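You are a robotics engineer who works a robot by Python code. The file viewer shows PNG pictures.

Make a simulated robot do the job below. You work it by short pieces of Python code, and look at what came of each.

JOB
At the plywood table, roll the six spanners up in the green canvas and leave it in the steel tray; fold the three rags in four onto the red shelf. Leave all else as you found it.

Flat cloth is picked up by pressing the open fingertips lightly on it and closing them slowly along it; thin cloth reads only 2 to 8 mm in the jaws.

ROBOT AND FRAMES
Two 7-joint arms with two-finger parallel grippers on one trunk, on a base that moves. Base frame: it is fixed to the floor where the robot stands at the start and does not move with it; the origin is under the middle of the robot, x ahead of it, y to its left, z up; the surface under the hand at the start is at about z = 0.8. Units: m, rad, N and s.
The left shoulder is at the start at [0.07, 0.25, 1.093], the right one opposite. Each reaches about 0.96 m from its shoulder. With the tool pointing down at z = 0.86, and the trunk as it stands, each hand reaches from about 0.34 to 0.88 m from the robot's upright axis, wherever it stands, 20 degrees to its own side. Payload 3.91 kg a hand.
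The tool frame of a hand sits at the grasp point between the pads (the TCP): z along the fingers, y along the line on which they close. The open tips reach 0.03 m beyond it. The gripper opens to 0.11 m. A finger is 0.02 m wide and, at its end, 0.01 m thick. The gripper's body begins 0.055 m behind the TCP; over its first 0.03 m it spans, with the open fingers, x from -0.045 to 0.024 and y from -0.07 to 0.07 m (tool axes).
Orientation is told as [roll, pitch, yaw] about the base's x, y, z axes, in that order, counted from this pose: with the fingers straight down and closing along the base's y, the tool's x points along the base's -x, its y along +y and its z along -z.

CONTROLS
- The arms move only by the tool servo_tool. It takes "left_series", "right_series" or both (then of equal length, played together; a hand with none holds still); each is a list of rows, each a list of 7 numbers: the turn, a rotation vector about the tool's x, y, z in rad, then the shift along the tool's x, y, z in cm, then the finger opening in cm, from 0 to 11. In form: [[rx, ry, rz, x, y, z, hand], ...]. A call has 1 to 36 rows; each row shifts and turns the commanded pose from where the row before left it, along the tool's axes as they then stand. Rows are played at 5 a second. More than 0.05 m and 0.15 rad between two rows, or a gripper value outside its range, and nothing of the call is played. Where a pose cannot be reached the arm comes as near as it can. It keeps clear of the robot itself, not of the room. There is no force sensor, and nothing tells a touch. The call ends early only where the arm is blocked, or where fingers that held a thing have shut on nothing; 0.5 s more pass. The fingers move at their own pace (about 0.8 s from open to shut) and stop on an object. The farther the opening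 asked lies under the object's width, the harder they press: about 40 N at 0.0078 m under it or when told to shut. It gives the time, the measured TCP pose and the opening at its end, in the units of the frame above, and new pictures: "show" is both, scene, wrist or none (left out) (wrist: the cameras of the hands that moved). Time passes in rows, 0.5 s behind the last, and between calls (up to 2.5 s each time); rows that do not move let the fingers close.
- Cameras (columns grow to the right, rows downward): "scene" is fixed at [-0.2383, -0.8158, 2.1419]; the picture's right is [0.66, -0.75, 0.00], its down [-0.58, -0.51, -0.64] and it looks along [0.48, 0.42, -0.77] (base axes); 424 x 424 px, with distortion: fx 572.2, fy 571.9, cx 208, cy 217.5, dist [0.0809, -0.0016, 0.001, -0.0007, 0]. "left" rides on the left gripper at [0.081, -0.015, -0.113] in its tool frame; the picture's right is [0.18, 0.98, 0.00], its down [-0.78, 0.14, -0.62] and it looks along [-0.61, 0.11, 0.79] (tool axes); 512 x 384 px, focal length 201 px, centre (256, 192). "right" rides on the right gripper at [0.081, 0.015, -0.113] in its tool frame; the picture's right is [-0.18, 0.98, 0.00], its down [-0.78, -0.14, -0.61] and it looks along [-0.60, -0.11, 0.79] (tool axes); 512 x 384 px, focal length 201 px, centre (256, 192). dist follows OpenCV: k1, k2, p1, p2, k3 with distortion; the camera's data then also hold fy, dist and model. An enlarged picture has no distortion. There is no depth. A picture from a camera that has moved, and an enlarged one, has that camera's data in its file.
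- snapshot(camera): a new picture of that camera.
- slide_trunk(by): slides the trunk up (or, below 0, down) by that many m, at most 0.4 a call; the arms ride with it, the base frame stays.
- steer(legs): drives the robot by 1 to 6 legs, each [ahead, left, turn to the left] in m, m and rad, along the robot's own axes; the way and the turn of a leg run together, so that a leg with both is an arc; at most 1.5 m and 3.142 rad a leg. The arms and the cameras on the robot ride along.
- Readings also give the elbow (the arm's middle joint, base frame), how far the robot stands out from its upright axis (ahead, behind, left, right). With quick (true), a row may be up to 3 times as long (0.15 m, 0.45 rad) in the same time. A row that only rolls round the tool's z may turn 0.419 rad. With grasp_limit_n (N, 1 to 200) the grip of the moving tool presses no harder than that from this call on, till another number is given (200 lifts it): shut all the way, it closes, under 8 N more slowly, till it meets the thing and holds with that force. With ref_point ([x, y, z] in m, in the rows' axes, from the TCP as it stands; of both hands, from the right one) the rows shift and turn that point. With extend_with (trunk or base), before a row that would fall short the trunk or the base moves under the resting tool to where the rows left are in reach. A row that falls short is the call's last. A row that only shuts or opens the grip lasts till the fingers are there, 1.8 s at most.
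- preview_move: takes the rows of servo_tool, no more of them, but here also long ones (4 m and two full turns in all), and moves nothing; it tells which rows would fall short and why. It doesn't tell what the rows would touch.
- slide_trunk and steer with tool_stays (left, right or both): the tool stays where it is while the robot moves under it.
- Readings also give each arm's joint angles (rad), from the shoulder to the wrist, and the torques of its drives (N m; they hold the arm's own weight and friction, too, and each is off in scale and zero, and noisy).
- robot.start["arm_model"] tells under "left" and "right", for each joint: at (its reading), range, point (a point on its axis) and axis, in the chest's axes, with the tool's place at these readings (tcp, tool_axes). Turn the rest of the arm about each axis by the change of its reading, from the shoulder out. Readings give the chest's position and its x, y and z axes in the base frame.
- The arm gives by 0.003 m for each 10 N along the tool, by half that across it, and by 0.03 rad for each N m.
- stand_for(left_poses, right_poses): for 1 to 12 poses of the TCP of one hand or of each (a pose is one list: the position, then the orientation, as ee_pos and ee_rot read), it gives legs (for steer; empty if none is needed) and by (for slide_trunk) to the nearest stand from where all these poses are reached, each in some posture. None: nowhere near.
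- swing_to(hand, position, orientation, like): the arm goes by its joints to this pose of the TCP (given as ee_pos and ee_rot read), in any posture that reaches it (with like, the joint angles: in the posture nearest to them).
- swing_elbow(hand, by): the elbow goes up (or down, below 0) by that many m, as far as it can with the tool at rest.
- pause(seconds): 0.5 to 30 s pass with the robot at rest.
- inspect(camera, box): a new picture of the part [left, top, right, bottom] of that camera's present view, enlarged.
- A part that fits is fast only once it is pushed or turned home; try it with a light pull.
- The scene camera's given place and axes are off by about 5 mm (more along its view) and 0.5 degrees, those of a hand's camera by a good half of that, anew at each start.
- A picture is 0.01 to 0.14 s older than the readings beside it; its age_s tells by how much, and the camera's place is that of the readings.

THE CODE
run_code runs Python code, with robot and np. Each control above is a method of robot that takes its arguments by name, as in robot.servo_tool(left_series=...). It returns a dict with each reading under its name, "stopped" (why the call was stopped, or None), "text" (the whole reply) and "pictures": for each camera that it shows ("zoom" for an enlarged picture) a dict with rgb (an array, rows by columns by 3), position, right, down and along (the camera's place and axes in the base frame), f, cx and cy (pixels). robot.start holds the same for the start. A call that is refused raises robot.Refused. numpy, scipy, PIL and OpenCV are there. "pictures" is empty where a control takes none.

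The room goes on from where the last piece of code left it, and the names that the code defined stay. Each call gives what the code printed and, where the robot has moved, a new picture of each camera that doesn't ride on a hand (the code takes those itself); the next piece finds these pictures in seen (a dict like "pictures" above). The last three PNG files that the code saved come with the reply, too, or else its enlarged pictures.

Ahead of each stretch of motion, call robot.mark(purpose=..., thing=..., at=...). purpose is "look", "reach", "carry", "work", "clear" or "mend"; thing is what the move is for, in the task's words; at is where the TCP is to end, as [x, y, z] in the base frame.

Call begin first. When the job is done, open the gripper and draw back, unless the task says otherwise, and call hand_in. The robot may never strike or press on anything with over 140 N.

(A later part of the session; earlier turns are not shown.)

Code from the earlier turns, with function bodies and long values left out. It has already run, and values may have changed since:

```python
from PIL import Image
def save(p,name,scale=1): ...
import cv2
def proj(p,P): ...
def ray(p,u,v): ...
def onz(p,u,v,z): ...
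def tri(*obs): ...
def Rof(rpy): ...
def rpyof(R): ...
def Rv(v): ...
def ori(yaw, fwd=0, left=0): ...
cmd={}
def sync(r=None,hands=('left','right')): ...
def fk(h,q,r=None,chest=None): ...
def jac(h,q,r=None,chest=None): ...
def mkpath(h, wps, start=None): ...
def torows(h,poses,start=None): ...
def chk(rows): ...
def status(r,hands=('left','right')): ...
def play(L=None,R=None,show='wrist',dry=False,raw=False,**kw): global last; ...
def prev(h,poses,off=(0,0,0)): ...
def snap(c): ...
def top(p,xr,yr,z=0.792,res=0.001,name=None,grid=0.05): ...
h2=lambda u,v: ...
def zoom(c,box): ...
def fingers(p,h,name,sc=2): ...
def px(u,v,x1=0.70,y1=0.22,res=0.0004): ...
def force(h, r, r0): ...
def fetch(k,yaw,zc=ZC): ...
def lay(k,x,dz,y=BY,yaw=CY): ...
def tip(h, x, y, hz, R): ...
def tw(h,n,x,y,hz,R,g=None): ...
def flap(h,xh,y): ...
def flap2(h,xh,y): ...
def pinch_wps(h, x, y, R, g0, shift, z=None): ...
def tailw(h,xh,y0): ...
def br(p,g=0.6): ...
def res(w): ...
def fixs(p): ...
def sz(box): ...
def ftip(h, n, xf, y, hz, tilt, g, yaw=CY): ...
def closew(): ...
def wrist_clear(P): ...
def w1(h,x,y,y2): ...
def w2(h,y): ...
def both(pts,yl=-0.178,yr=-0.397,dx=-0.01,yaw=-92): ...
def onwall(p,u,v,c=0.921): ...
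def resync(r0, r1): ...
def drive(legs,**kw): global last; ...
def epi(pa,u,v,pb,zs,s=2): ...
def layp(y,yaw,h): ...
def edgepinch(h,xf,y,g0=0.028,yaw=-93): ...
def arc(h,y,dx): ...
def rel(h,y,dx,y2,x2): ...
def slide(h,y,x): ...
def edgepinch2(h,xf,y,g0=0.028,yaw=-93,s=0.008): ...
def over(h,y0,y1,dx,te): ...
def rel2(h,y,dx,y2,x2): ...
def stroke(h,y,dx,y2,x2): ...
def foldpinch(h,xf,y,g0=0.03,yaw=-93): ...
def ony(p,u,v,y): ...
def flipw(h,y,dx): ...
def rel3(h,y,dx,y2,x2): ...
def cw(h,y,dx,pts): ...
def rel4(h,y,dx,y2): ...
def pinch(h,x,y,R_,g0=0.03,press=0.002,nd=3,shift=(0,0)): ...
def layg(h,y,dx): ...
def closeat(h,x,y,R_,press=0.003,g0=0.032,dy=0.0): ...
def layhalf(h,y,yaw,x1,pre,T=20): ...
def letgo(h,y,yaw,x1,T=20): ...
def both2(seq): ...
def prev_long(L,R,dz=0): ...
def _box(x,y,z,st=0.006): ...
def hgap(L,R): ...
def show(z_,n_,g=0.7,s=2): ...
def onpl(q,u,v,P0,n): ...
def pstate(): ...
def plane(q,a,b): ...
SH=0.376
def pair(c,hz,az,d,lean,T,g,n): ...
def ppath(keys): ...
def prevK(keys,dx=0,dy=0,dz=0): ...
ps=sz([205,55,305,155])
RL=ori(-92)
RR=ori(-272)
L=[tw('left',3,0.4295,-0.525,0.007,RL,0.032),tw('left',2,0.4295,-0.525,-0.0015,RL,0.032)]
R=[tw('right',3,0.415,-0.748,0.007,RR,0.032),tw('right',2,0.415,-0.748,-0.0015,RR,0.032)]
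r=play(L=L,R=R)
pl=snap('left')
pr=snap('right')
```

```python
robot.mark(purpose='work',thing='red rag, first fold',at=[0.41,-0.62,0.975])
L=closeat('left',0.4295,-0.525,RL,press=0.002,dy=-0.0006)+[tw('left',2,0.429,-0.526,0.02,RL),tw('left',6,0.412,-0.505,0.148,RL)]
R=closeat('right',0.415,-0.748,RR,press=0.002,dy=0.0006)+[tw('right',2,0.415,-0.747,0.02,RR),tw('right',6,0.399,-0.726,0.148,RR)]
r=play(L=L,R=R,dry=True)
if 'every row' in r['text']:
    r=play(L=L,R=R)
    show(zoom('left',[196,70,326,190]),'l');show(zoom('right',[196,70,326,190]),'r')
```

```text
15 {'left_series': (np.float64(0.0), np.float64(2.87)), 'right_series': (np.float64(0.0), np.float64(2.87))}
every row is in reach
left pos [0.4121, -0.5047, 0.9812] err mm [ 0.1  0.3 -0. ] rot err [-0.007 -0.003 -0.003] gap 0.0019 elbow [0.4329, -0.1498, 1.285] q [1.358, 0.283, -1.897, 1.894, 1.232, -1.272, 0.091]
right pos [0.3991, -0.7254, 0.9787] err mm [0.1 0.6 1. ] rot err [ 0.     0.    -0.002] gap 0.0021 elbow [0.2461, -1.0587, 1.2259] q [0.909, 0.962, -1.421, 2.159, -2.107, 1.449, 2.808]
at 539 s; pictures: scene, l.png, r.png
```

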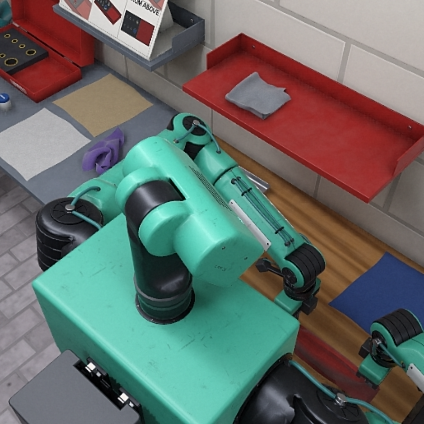

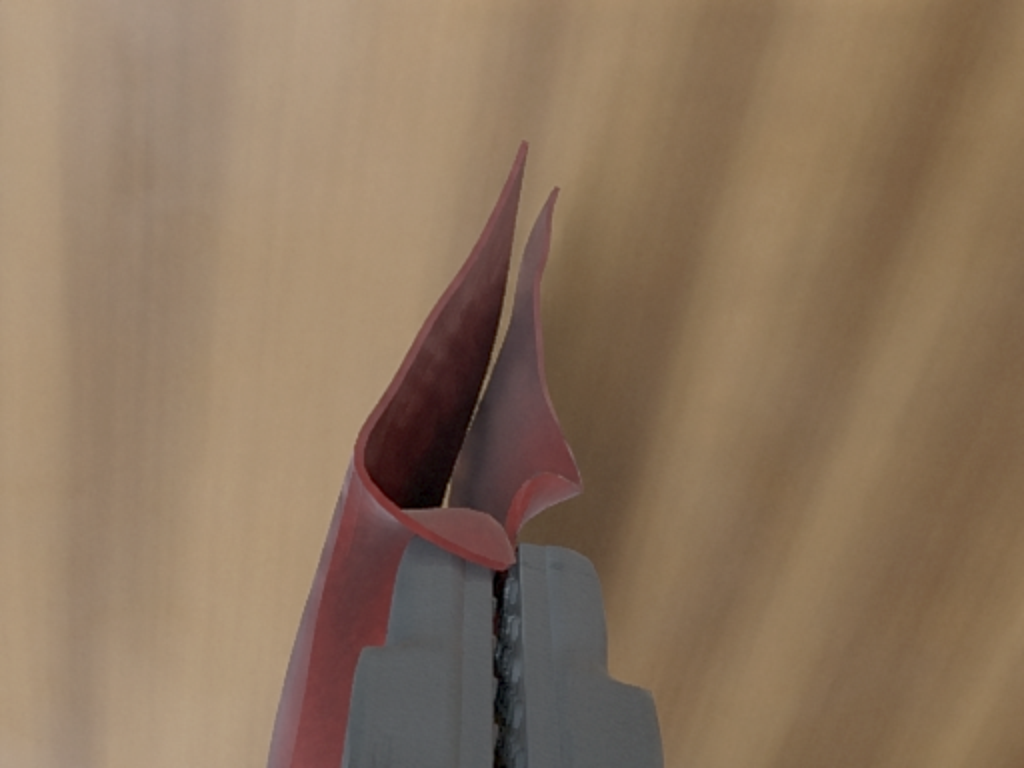

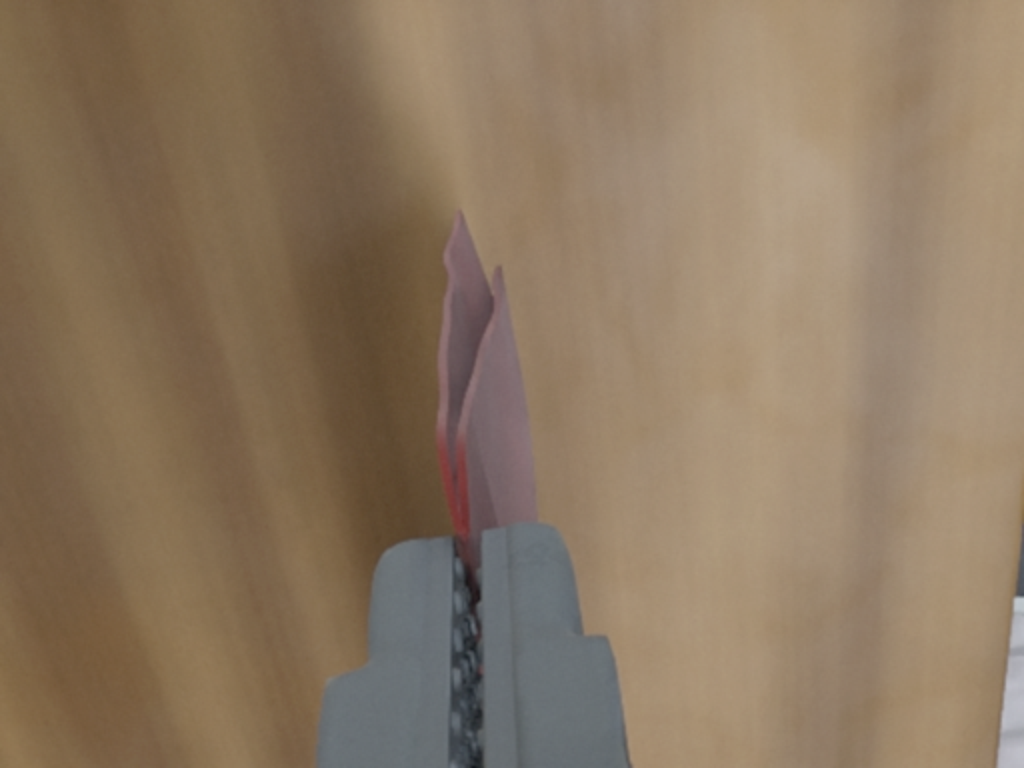

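```python
robot.mark(purpose='work',thing='red rag, first fold',at=[0.495,-0.49,0.84])
def layfar(h,y,yaw,x1,ymid,T=-20):
    pts=[(4,x1-0.135,ymid,0.152,T*0.2),(4,x1-0.165,y,0.148,T*0.4),(2,x1-0.15,y,0.128,T*0.6),(7,x1-0.035,y,0.028,T),(3,x1,y,0.009,T)]
    return [tw(h,n,x,yy_,hz,ori(yaw,t),0.0) for n,x,yy_,hz,t in pts]
def letgofar(h,y,yaw,x1,T=-20):
    return [tw(h,3,x1+0.004,y,0.011,ori(yaw+1,T),0.024),tw(h,3,x1+0.014,y,0.04,ori(yaw+10,T*0.6),0.03)]
x1=0.485
L=layfar('left',-0.38,-91,x1+0.004,-0.43)+letgofar('left',-0.38,-91,x1+0.004)+[tw('left',3,x1-0.01,-0.385,0.075,ori(-62,-4),0.034)]
R=layfar('right',-0.601,-271,x1-0.004,-0.651)+letgofar('right',-0.601,-271,x1-0.004)+[tw('right',3,x1+0.012,-0.60,0.075,ori(-242,-12),0.034)]
print(wrist_clear(mkpath('left',L)),wrist_clear(mkpath('right',R)),min(hgap(L,R)))
r=play(L=L,R=R,dry=True)
if 'every row' in r['text']:
    r=play(L=L,R=R);pl=snap('left');pr=snap('right')
    top(pl,(0.30,0.56),(-0.66,-0.32),z=0.805,res=0.0005,name='tl.png');top(pr,(0.30,0.56),(-0.66,-0.32),z=0.802,res=0.0005,name='tr.png')
```

```text
0.081 0.067 0.103
29 {'left_series': (np.float64(0.12), np.float64(2.71)), 'right_series': (np.float64(0.111), np.float64(2.61))}
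every row is in reach
left pos [0.4774, -0.3832, 0.9076] err mm [ 0.3  1.8 -0.5] rot err [-0.011 -0.001 -0.001] gap 0.0342 elbow [0.397, -0.0651, 1.2701] q [1.297, 0.508, -1.96, 1.726, 1.292, -1.114, 0.239]
right pos [0.5032, -0.6002, 0.9038] err mm [-0.  -0.2 -0.2] rot err [-0.002  0.    -0.001] gap 0.0342 elbow [0.3311, -0.9041, 1.1368] q [0.852, 0.461, -1.292, 1.543, -2.028, 1.592, 2.094]
at 546 s; pictures: scene, tl.png, tr.png
```

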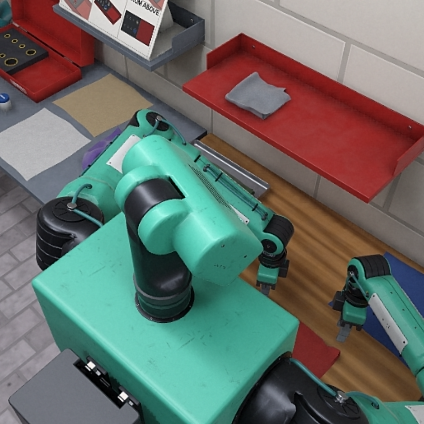

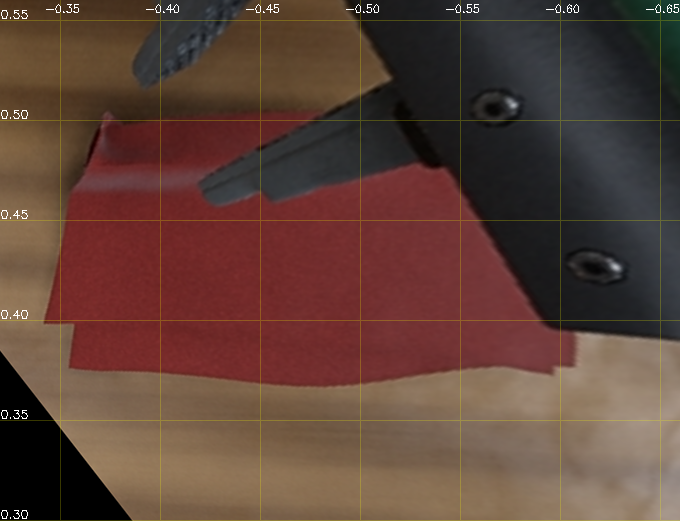

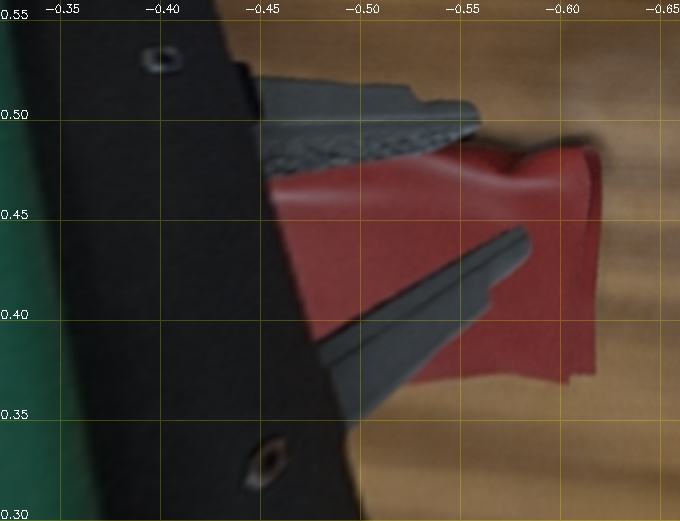

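```python
save(pl,'l.png',2)
def zat(c,q,P,w):
    u,v=proj(q,np.array(P));return zoom(c,[int(max(0,u-w)),int(max(0,v-w*0.75)),int(min(512,u+w)),int(min(384,v+w*0.75))])
zl=zat('left',pl,[0.44,-0.40,0.803],85);show(zl,'zl',0.7)
zr=zat('right',pr,[0.44,-0.57,0.803],85);show(zr,'zr',0.7)
```

```text
at 546 s; pictures: l.png, zl.png, zr.png
```

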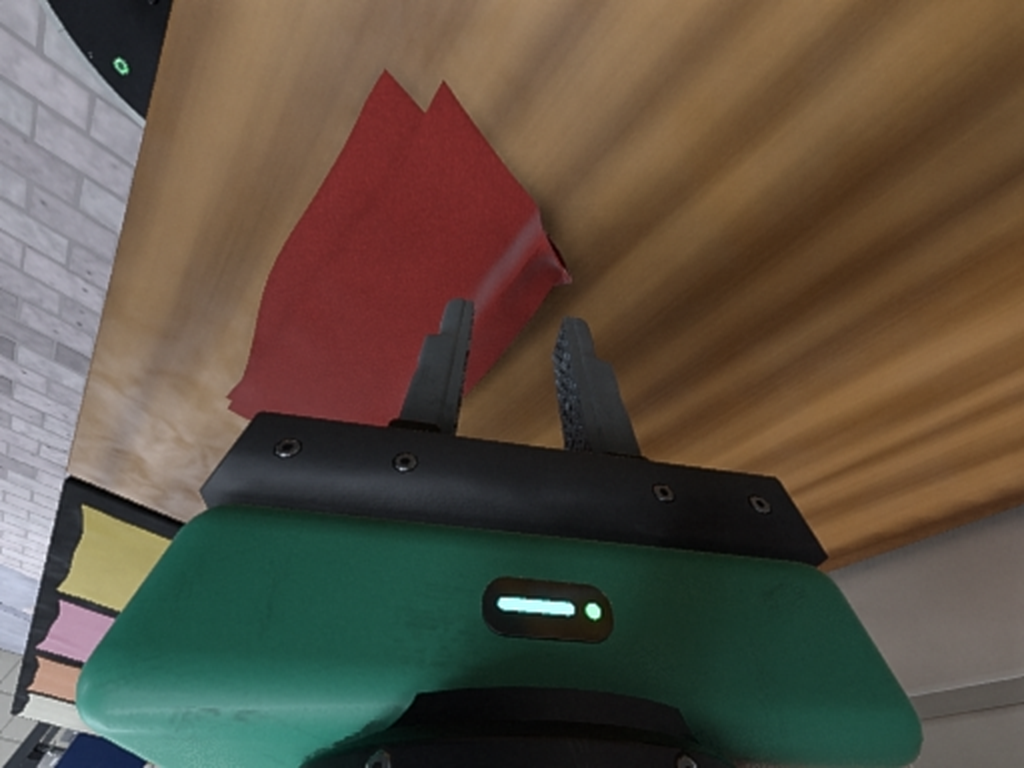

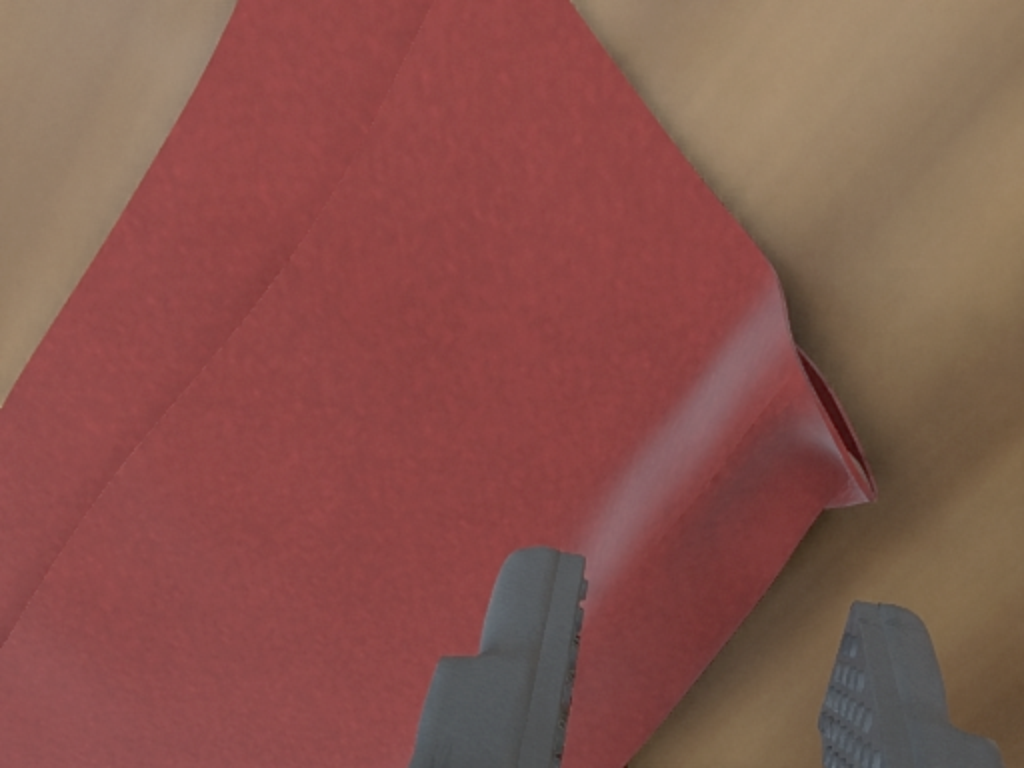

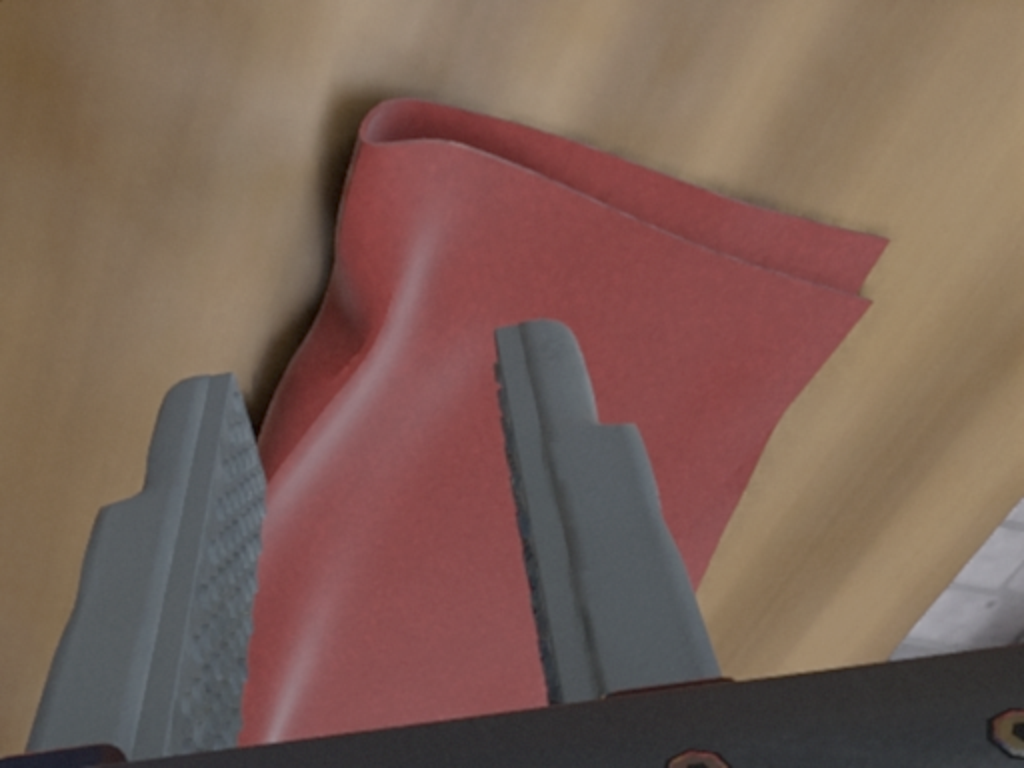

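```python
zl=zat('left',pl,[0.39,-0.47,0.803],70)
im=top(zl,(0.35,0.44),(-0.58,-0.38),z=0.805,res=0.0002,grid=0).astype(float)[...,0]
hp=im-cv2.GaussianBlur(im,(0,0),8);hp=cv2.GaussianBlur(hp,(0,0),sigmaX=5,sigmaY=1)
o=np.clip(128+hp*25,0,255).astype(np.uint8);o=cv2.cvtColor(o,cv2.COLOR_GRAY2RGB)
for gx in np.arange(0.36,0.44,0.01): cv2.putText(o,'%.2f'%gx,(0,int((0.44-gx)/0.0002)+4),0,0.4,(255,0,0),1)
for gy in np.arange(-0.56,-0.38,0.02): cv2.putText(o,'%.2f'%gy,(int((-0.38-gy)/0.0002)-18,12),0,0.4,(255,0,0),1)
Image.fromarray(o).save('t.png')
```

```text
at 546 s; pictures: t.png
```

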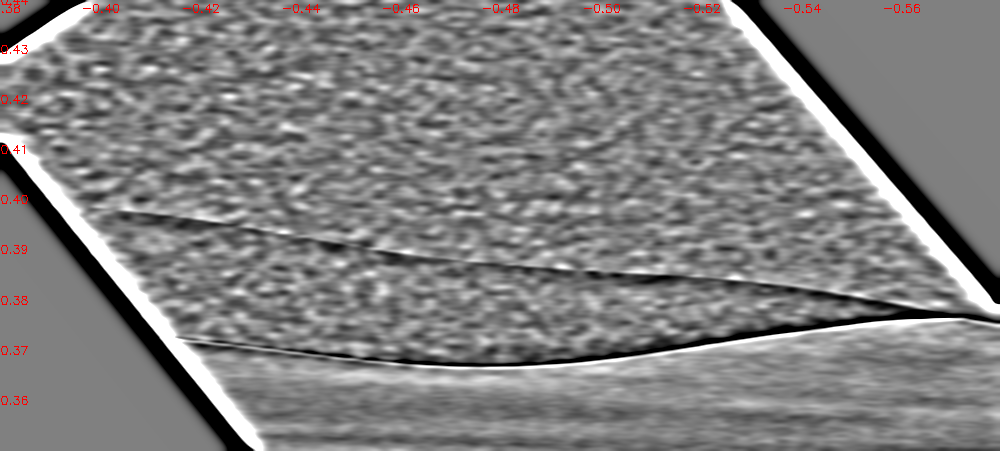

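```python
robot.mark(purpose='reach',thing='red rag, second fold line',at=[0.432,-0.484,0.83])
RL=ori(-4,11);RR=ori(-184,-14)
L=[tw('left',4,0.41,-0.42,0.065,ori(-33,4),0.034),tw('left',4,0.389,-0.477,0.04,RL,0.034),tw('left',3,0.392,-0.4805,0.009,RL,0.034),tw('left',2,0.392,-0.4805,0.0,RL,0.034)]
R=[tw('right',4,0.495,-0.555,0.065,ori(-213,-13),0.034),tw('right',4,0.476,-0.492,0.04,RR,0.034),tw('right',3,0.471,-0.487,0.010,RR,0.034),tw('right',2,0.471,-0.487,0.0005,RR,0.034)]
g_=hgap(L,R);print(g_)
r=play(L=L,R=R,dry=True)
if 'every row' in r['text'] and min(g_)>0.012:
    r=play(L=L,R=R);pl=snap('left');pr=snap('right')
    show(zoom('left',[196,100,326,200]),'zl');save(pr,'r.png',2);top(pl,(0.30,0.56),(-0.66,-0.32),z=0.805,res=0.0005,name='tl.png')
```

```text
[0.095, 0.085, 0.076, 0.066, 0.052, 0.039, 0.03, 0.028, 0.024, 0.021, 0.019, 0.019, 0.019]
13 {'left_series': (np.float64(0.131), np.float64(2.3)), 'right_series': (np.float64(0.127), np.float64(2.15))}
every row is in reach
left pos [0.3865, -0.4795, 0.8342] err mm [0.2 1.  1.6] rot err [-0.007 -0.004 -0.   ] gap 0.0342 elbow [0.3661, -0.1311, 1.149] q [0.962, 0.332, -1.89, 1.784, 0.653, -1.274, 1.663]
right pos [0.4777, -0.4868, 0.831] err mm [-0.6  0.2  1.7] rot err [-0.002 -0.005  0.003] gap 0.034 elbow [0.3538, -0.802, 1.1181] q [0.864, 0.197, -1.484, 1.283, -2.014, 1.436, 1.161]
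at 549 s; pictures: scene, zl.png, r.png, tl.png
```

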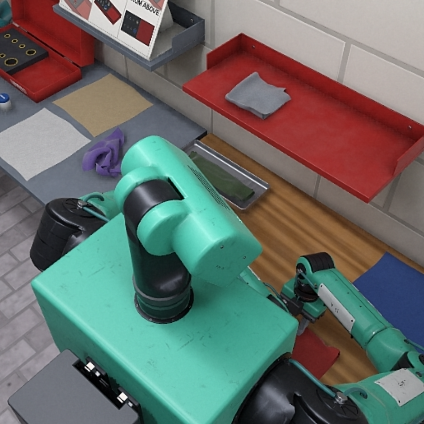

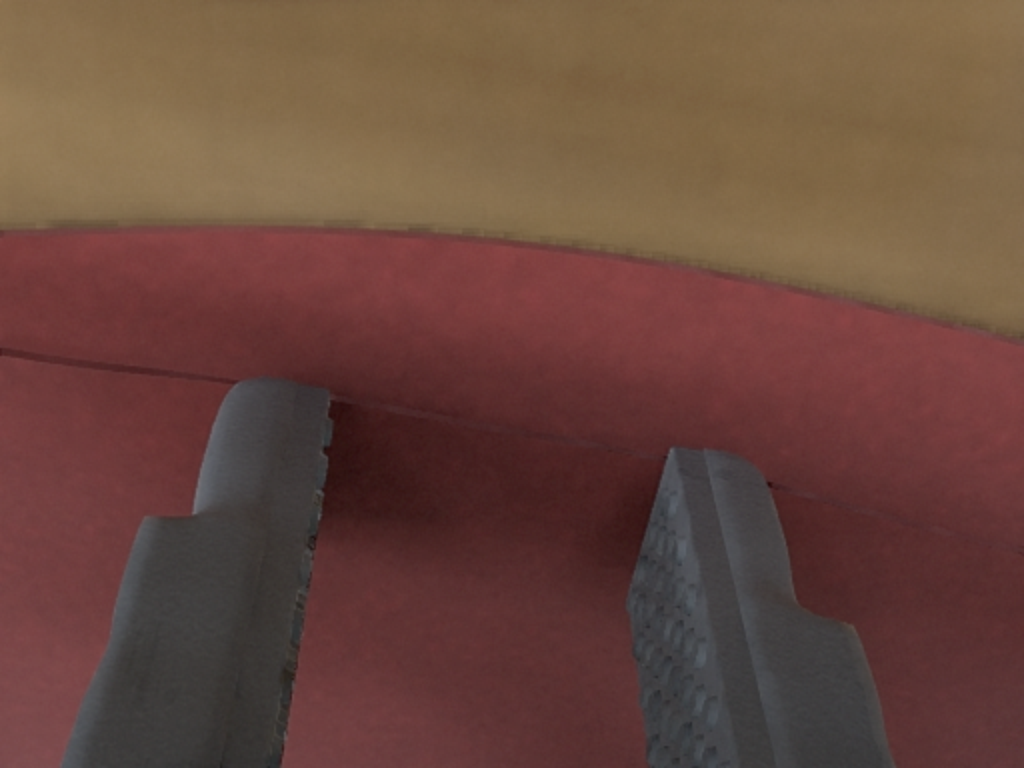

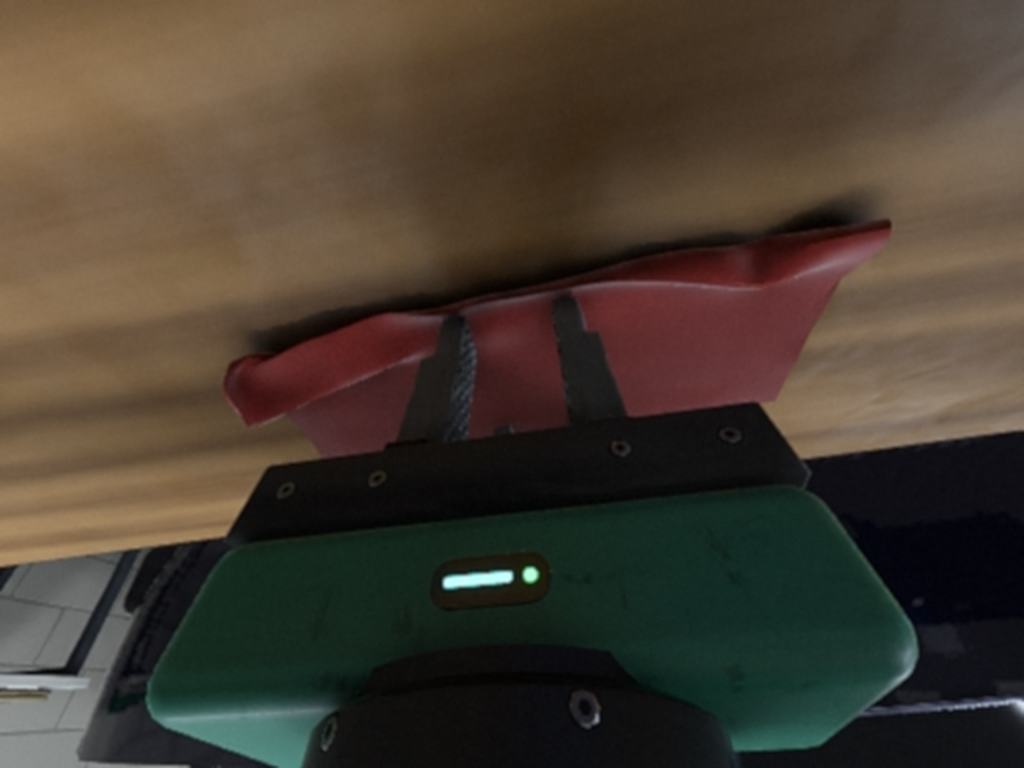

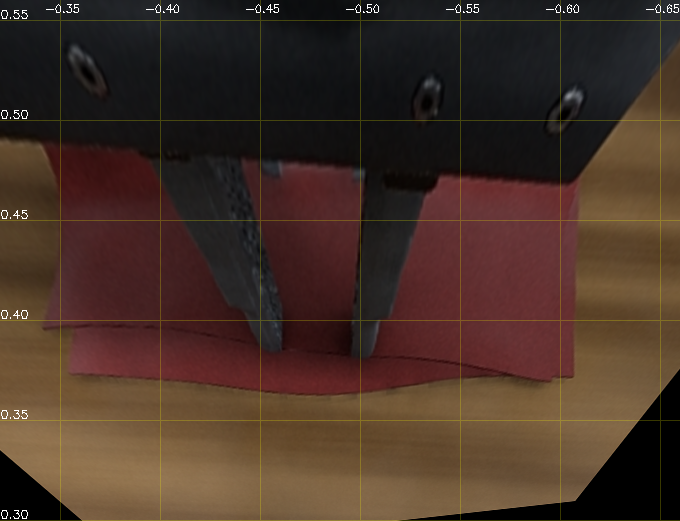

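```python
print([onz(pr,u/2,v/2,0.805).round(3) for u,v in((228,372),(890,224),(455,318),(565,296))])
robot.mark(purpose='work',thing='red rag, second fold',at=[0.43,-0.484,0.875])
L=[tw('left',1,0.391,-0.480,0.005,RL,0.034),tw('left',1,0.388,-0.479,0.004,RL,0.034),tw('left',2,0.388,-0.479,-0.001,RL,0.034)]+closeat('left',0.388,-0.479,RL,press=0.001,g0=0.034,dy=0.0006)+[tw('left',4,0.388,-0.4785,0.045,RL)]
R=[tw('right',4,0.471,-0.487,0.0,RR,0.034)]+closeat('right',0.471,-0.487,RR,press=0.0,g0=0.034,dy=0.0006)+[tw('right',4,0.470,-0.4865,0.045,RR)]
r=play(L=L,R=R);pl=snap('left');pr=snap('right')
show(zoom('left',[196,90,326,190]),'zl',0.6);show(zoom('right',[196,90,326,190]),'zr',0.6);save(pl,'l.png',2)
```

```text
[array([ 0.483, -0.367,  0.805]), array([ 0.481, -0.618,  0.805]), array([ 0.484, -0.467,  0.805]), array([ 0.482, -0.51 ,  0.805])]
left pos [0.3829, -0.4776, 0.878] err mm [0.6 0.9 0.4] rot err [-0.004  0.005  0.002] gap 0.0021 elbow [0.375, -0.122, 1.1671] q [1.012, 0.356, -1.857, 1.892, 0.707, -1.356, 1.679]
right pos [0.4767, -0.4866, 0.8734] err mm [-0.6 -0.1 -0.4] rot err [-0.002 -0.001  0.003] gap 0.0019 elbow [0.3629, -0.8148, 1.132] q [0.904, 0.23, -1.461, 1.389, -1.981, 1.508, 1.215]
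at 554 s; pictures: scene, zl.png, zr.png, l.png
```

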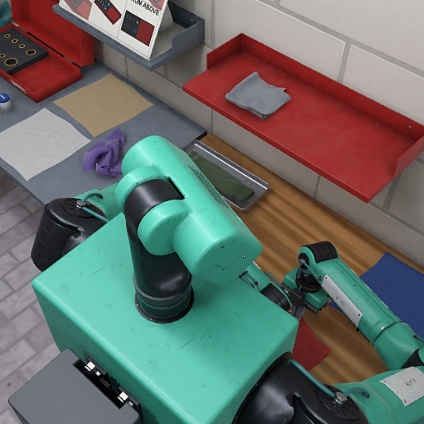

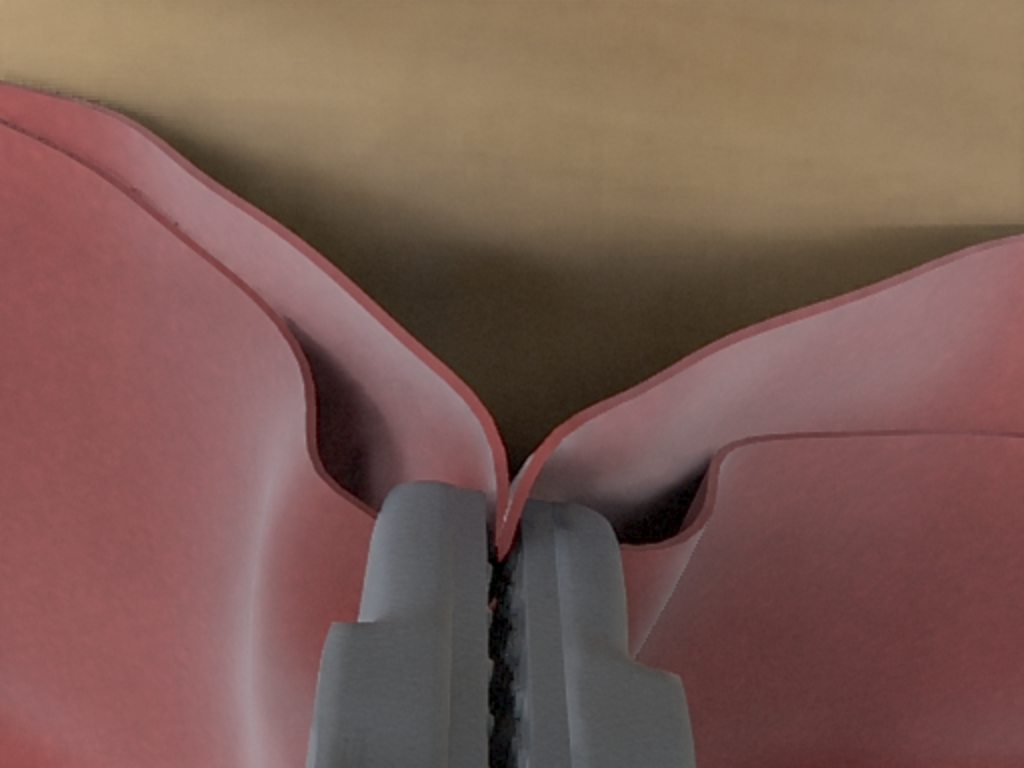

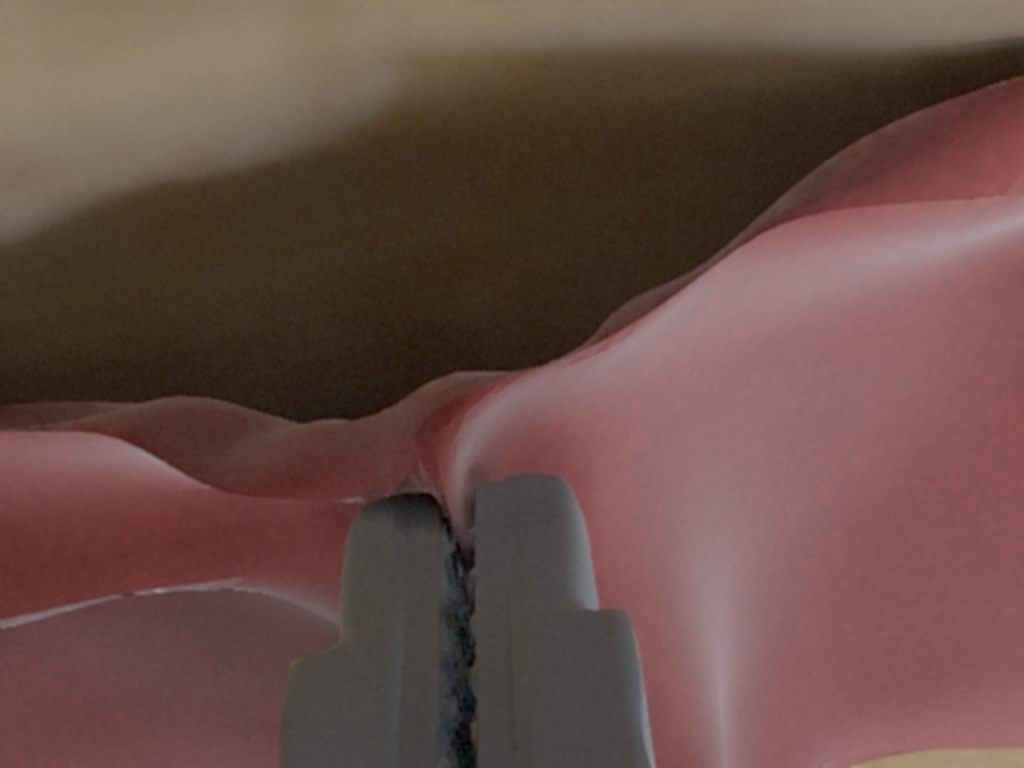

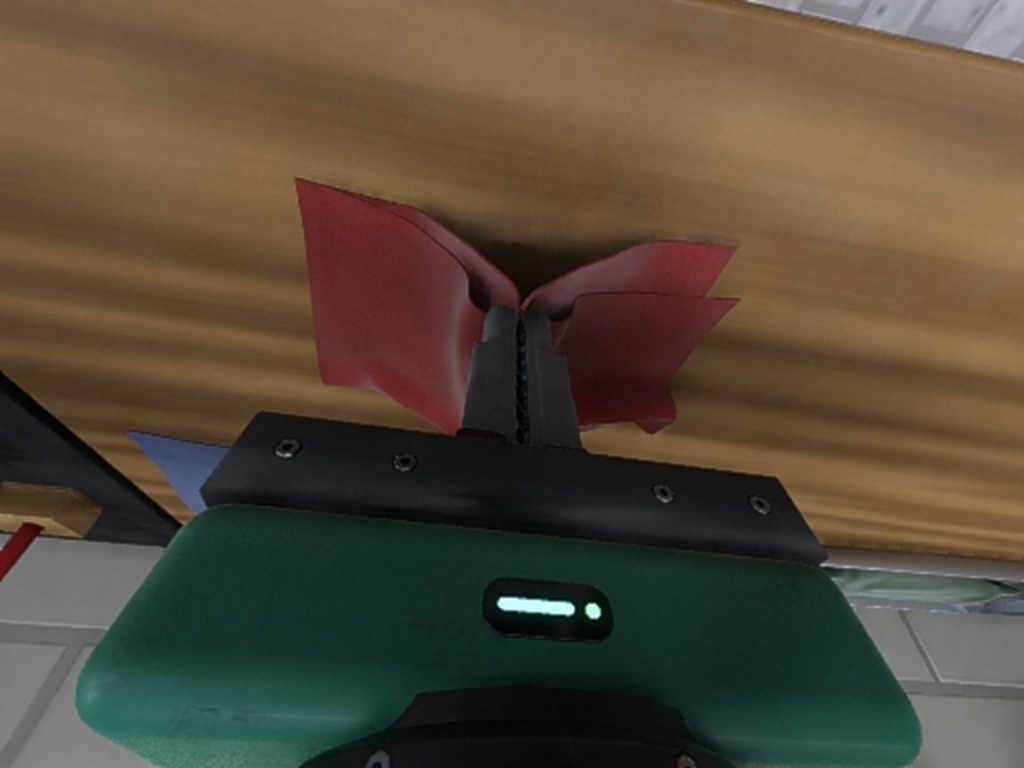

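```python
save(pr,'t.png',2)
cx_,cy_,hz_,d_=pstate();print(pstate())
tl=cmd['left'][0]+0.03*cmd['left'][1][:,2];tr_=cmd['right'][0]+0.03*cmd['right'][1][:,2];az0=np.degrees(np.arctan2(*(tr_-tl)[[1,0]]));print(az0)
robot.mark(purpose='carry',thing='red rag, folded in four',at=[0.46,-0.44,1.10])
K=[(0,cx_,cy_,hz_,az0,d_,(11,14),0,0),(4,cx_,cy_,0.135,-8,0.081,(11,14),0,0),(12,0.47,-0.44,0.30,-89,0.079,(11,15),26,0)]
L,R=ppath(K)
print(min(hgap(L,R)),wrist_clear(mkpath('left',L)),wrist_clear(mkpath('right',R)))
r=play(L=L,R=R,dry=True)
if 'every row' in r['text']:
    r=play(L=L,R=R)
    zl=zoom('left',[176,60,336,200]);zr=zoom('right',[176,60,336,200]);show(zl,'l',0.7);show(zr,'r',0.7)
```

```text
(np.float64(0.42899999999999994), np.float64(-0.4825), np.float64(0.04500000000000004), np.float64(0.08238931969618393))
-5.5721978039638
0.02 0.167 0.068
16 {'left_series': (np.float64(0.124), np.float64(2.46)), 'right_series': (np.float64(0.124), np.float64(2.46))}
every row is in reach
left pos [0.4573, -0.3927, 1.1298] err mm [1.  2.3 0.1] rot err [-0.004 -0.003 -0.002] gap 0.0019 elbow [0.3719, -0.0013, 1.4] q [1.679, 0.696, -1.934, 2.323, 0.916, -1.171, 0.208]
right pos [0.4581, -0.487, 1.1253] err mm [-0.   0.5 -0.4] rot err [-0.005 -0.002  0.002] gap 0.0019 elbow [0.3491, -0.8729, 1.138] q [0.878, 0.375, -1.129, 2.189, -2.489, 1.707, 2.909]
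at 558 s; pictures: scene, t.png, l.png, r.png
```

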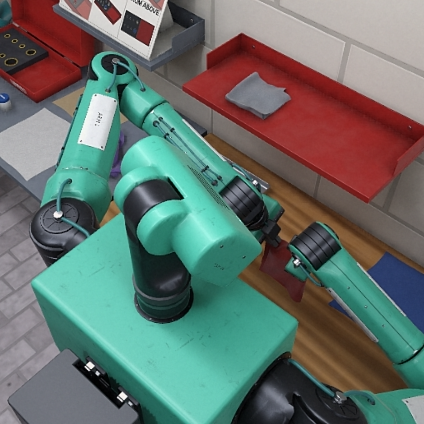

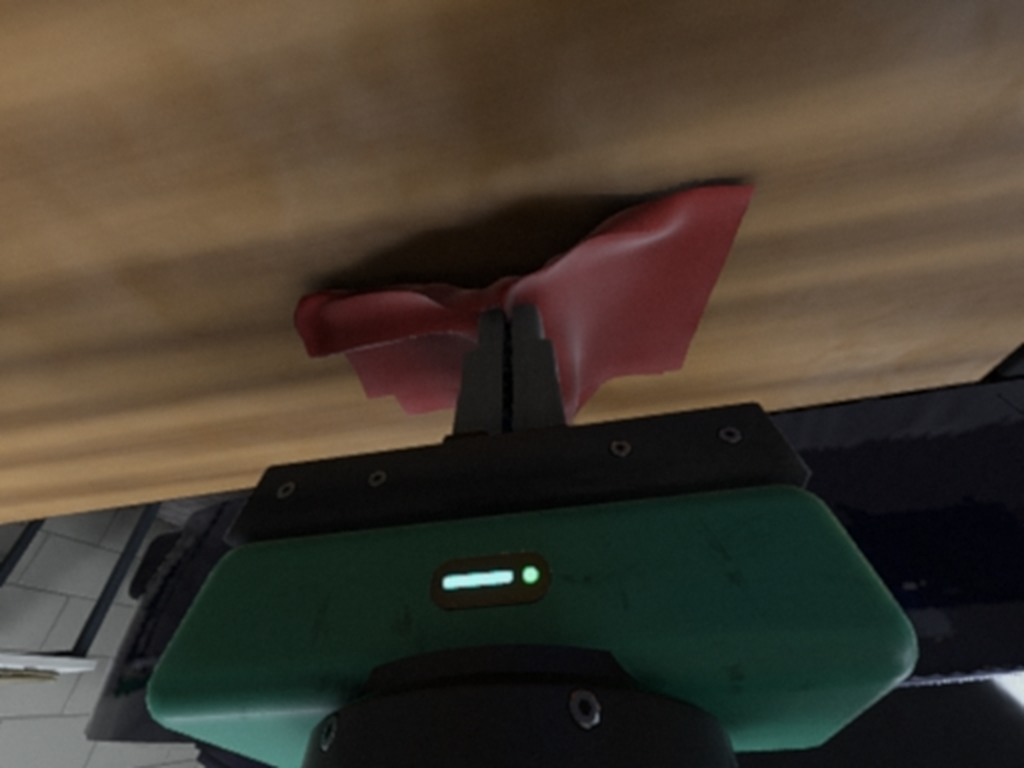

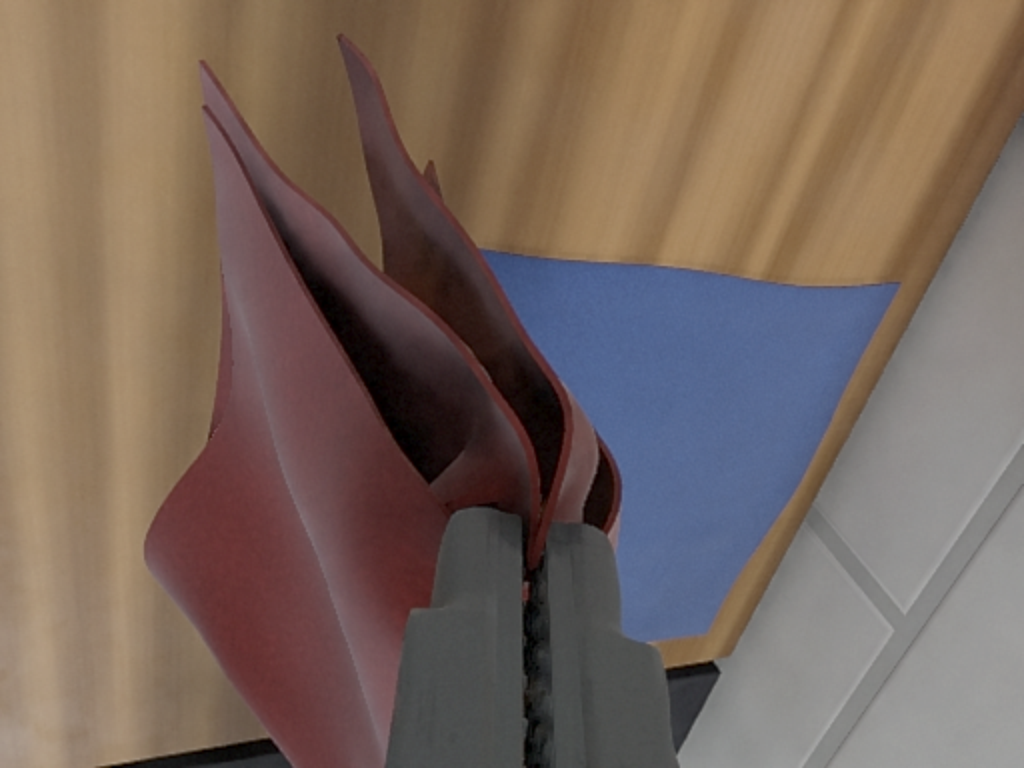

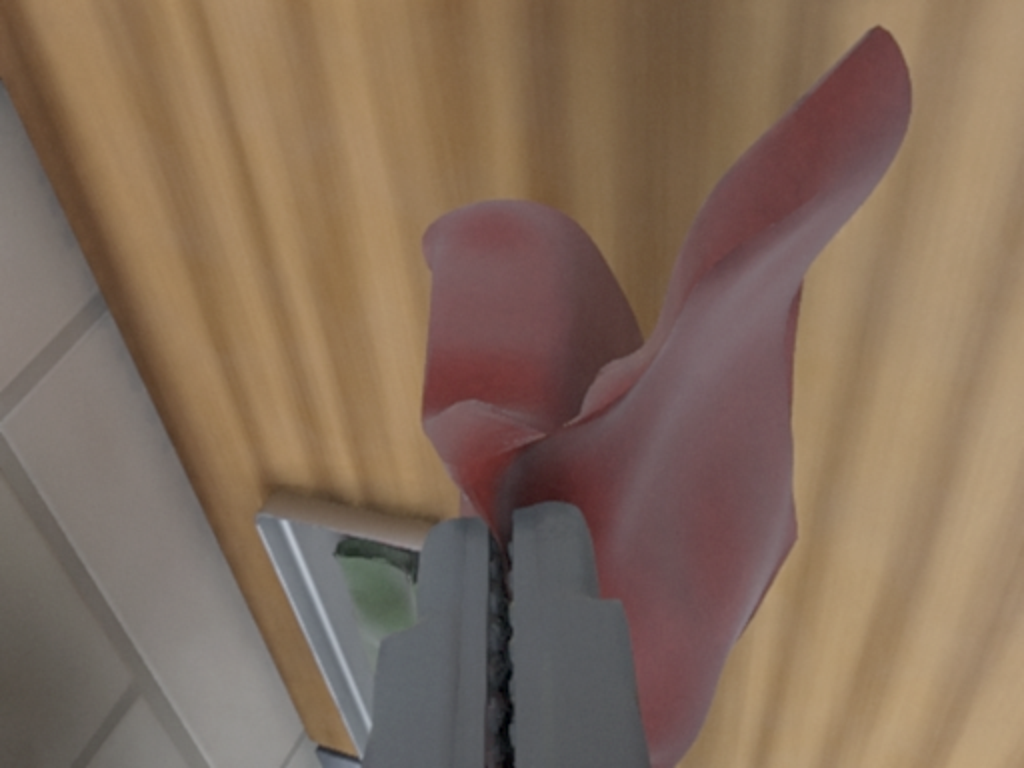

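```python
zs=sz([245,225,325,305]);show(zs,'z',0.7)
zr2=zoom('right',[215,85,300,160]);show(zr2,'r',0.6)
```

```text
at 559 s; pictures: z.png, r.png
```

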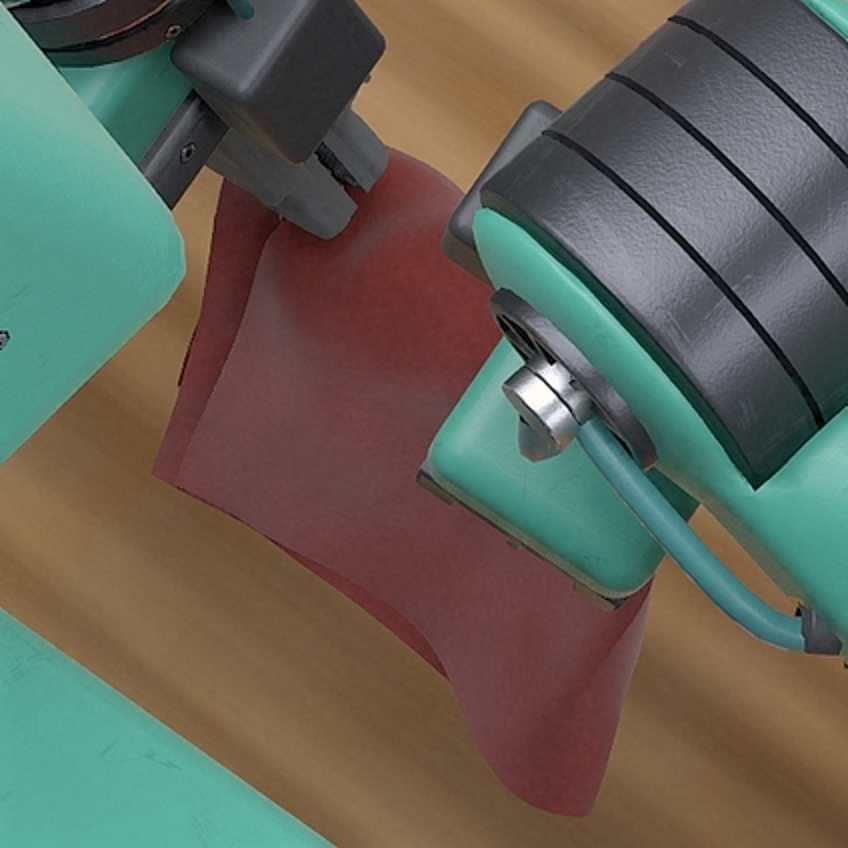

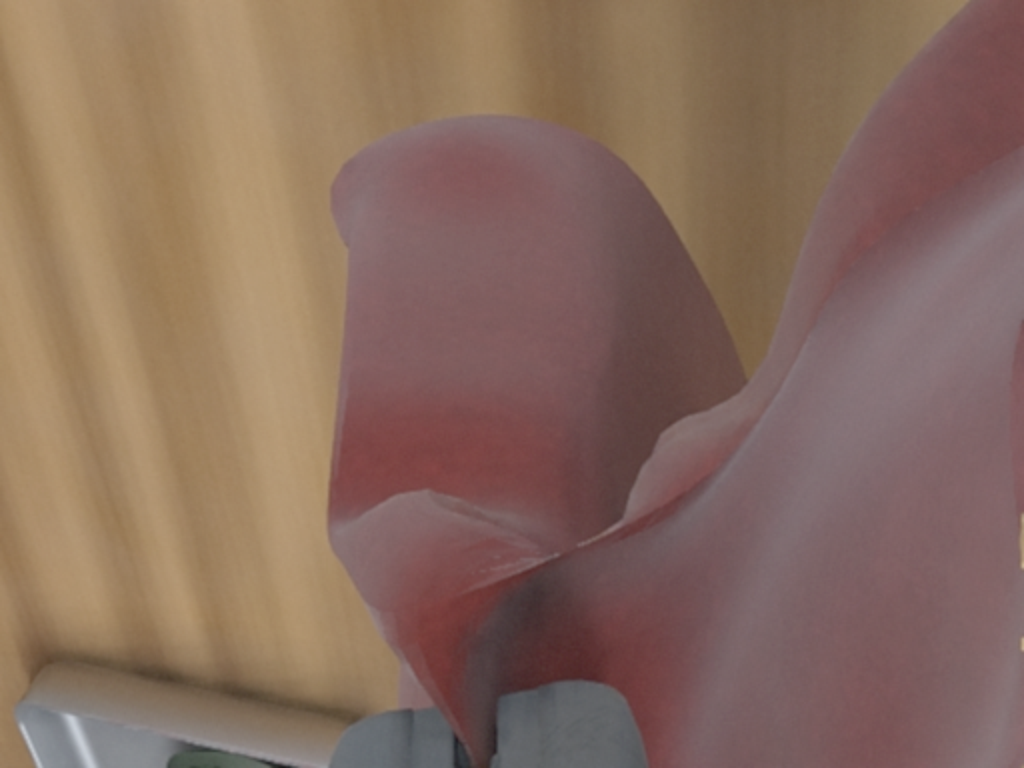

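```python
print(pstate())
print('near right',tri((zr,905/2,60/2),(zs,588/2,814/2)))
print('near left inner',tri((zl,203/2,62/2),(zs,152/2,473/2)))
print('near left outer',tri((zl,204/2,106/2),(zs,176/2,486/2)))
print('far left inner',tri((zl,340/2,36/2),(zs,179/2,385/2)))
print('near right (l,r)',tri((zl,147/2,550/2),(zr,908/2,90/2)))
```

```text
(np.float64(0.47), np.float64(-0.43999999999999995), np.float64(0.2999999999999998), np.float64(0.07900000000000011))
near right (array([ 0.43702169, -0.50670671,  1.00077967]), [0.0014577333916886439, 0.0014577333916884067])
near left inner (array([ 0.45463163, -0.37487909,  0.98624035]), [0.0001098500466644353, 0.00010985004666432457])
near left outer (array([ 0.45436876, -0.38188921,  0.98781561]), [6.852475119016905e-05, 6.852475119031467e-05])
far left inner (array([ 0.47691572, -0.36665637,  0.99174356]), [0.001621451102711658, 0.001621451102711958])
near right (l,r) (array([ 0.43931842, -0.49241883,  0.9834908 ]), [0.00020894155797472445, 0.0002089415579745515])
at 559 s; pictures: none, as the robot has not moved
```

```python
YS=-0.268;LN=(11,15)
robot.mark(purpose='carry',thing='red rag onto the red shelf',at=[0.685,YS,1.21])
K=[(0,0.47,-0.44,0.30,-89,0.079,LN,26,0),(7,0.545,-0.39,0.50,-89,0.079,LN,36,0),(4,0.68,-0.325,0.54,-90,0.079,LN,44,0),(7,0.858,YS,SH+0.145,-92,0.079,LN,50,0),
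   (3,0.85,YS,SH+0.122,-92,0.079,LN,50,0),(3,0.803,YS,SH+0.103,-92,0.079,LN,48,0),(5,0.733,YS,SH+0.036,-92,0.079,LN,43,0),(3,0.704,YS,SH+0.015,-92,0.079,LN,40,0)]
L,R=ppath(K)
print([(round(w[1][0]+0.03*w[2][0,2],3),round(w[1][2]+0.03*w[2][2,2]-0.118,3)) for w in L[:12]])
print(min(hgap(L,R)))
r=play(L=L,R=R,dry=True)
```

```text
[(np.float64(0.471), np.float64(1.024)), (np.float64(0.477), np.float64(1.06)), (np.float64(0.486), np.float64(1.093)), (np.float64(0.498), np.float64(1.122)), (np.float64(0.512), np.float64(1.148)), (np.float64(0.528), np.float64(1.169)), (np.float64(0.544), np.float64(1.185)), (np.float64(0.57), np.float64(1.199)), (np.float64(0.606), np.float64(1.212)), (np.float64(0.645), np.float64(1.222)), (np.float64(0.68), np.float64(1.225)), (np.float64(0.712), np.float64(1.225))]
0.021
32 {'left_series': (np.float64(0.035), np.float64(4.37)), 'right_series': (np.float64(0.035), np.float64(4.34))}
every row is in reach
at 559 s; pictures: scene
```

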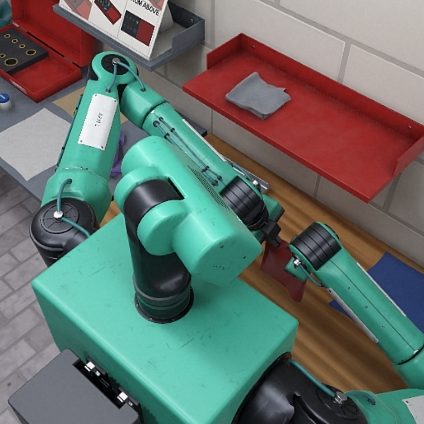

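```python
r=play(L=L,R=R);pl=snap('left');pr=snap('right');save(pl,'l.png',2);save(pr,'r.png',2)
```

```text
left pos [0.6869, -0.22, 1.2159] err mm [ 0.2  2.1 -0.9] rot err [-0.008 -0.002  0.004] gap 0.0019 elbow [0.2969, 0.0739, 1.407] q [1.731, 0.96, -1.813, 1.794, 1.196, -0.829, -0.651]
right pos [0.6837, -0.3131, 1.2116] err mm [-0.   1.5 -1.3] rot err [-0.003  0.003 -0.001] gap 0.0019 elbow [0.437, -0.7, 1.2711] q [1.297, -0.061, -1.243, 1.312, -2.515, 1.358, 2.779]
at 567 s; pictures: scene, l.png, r.png
```

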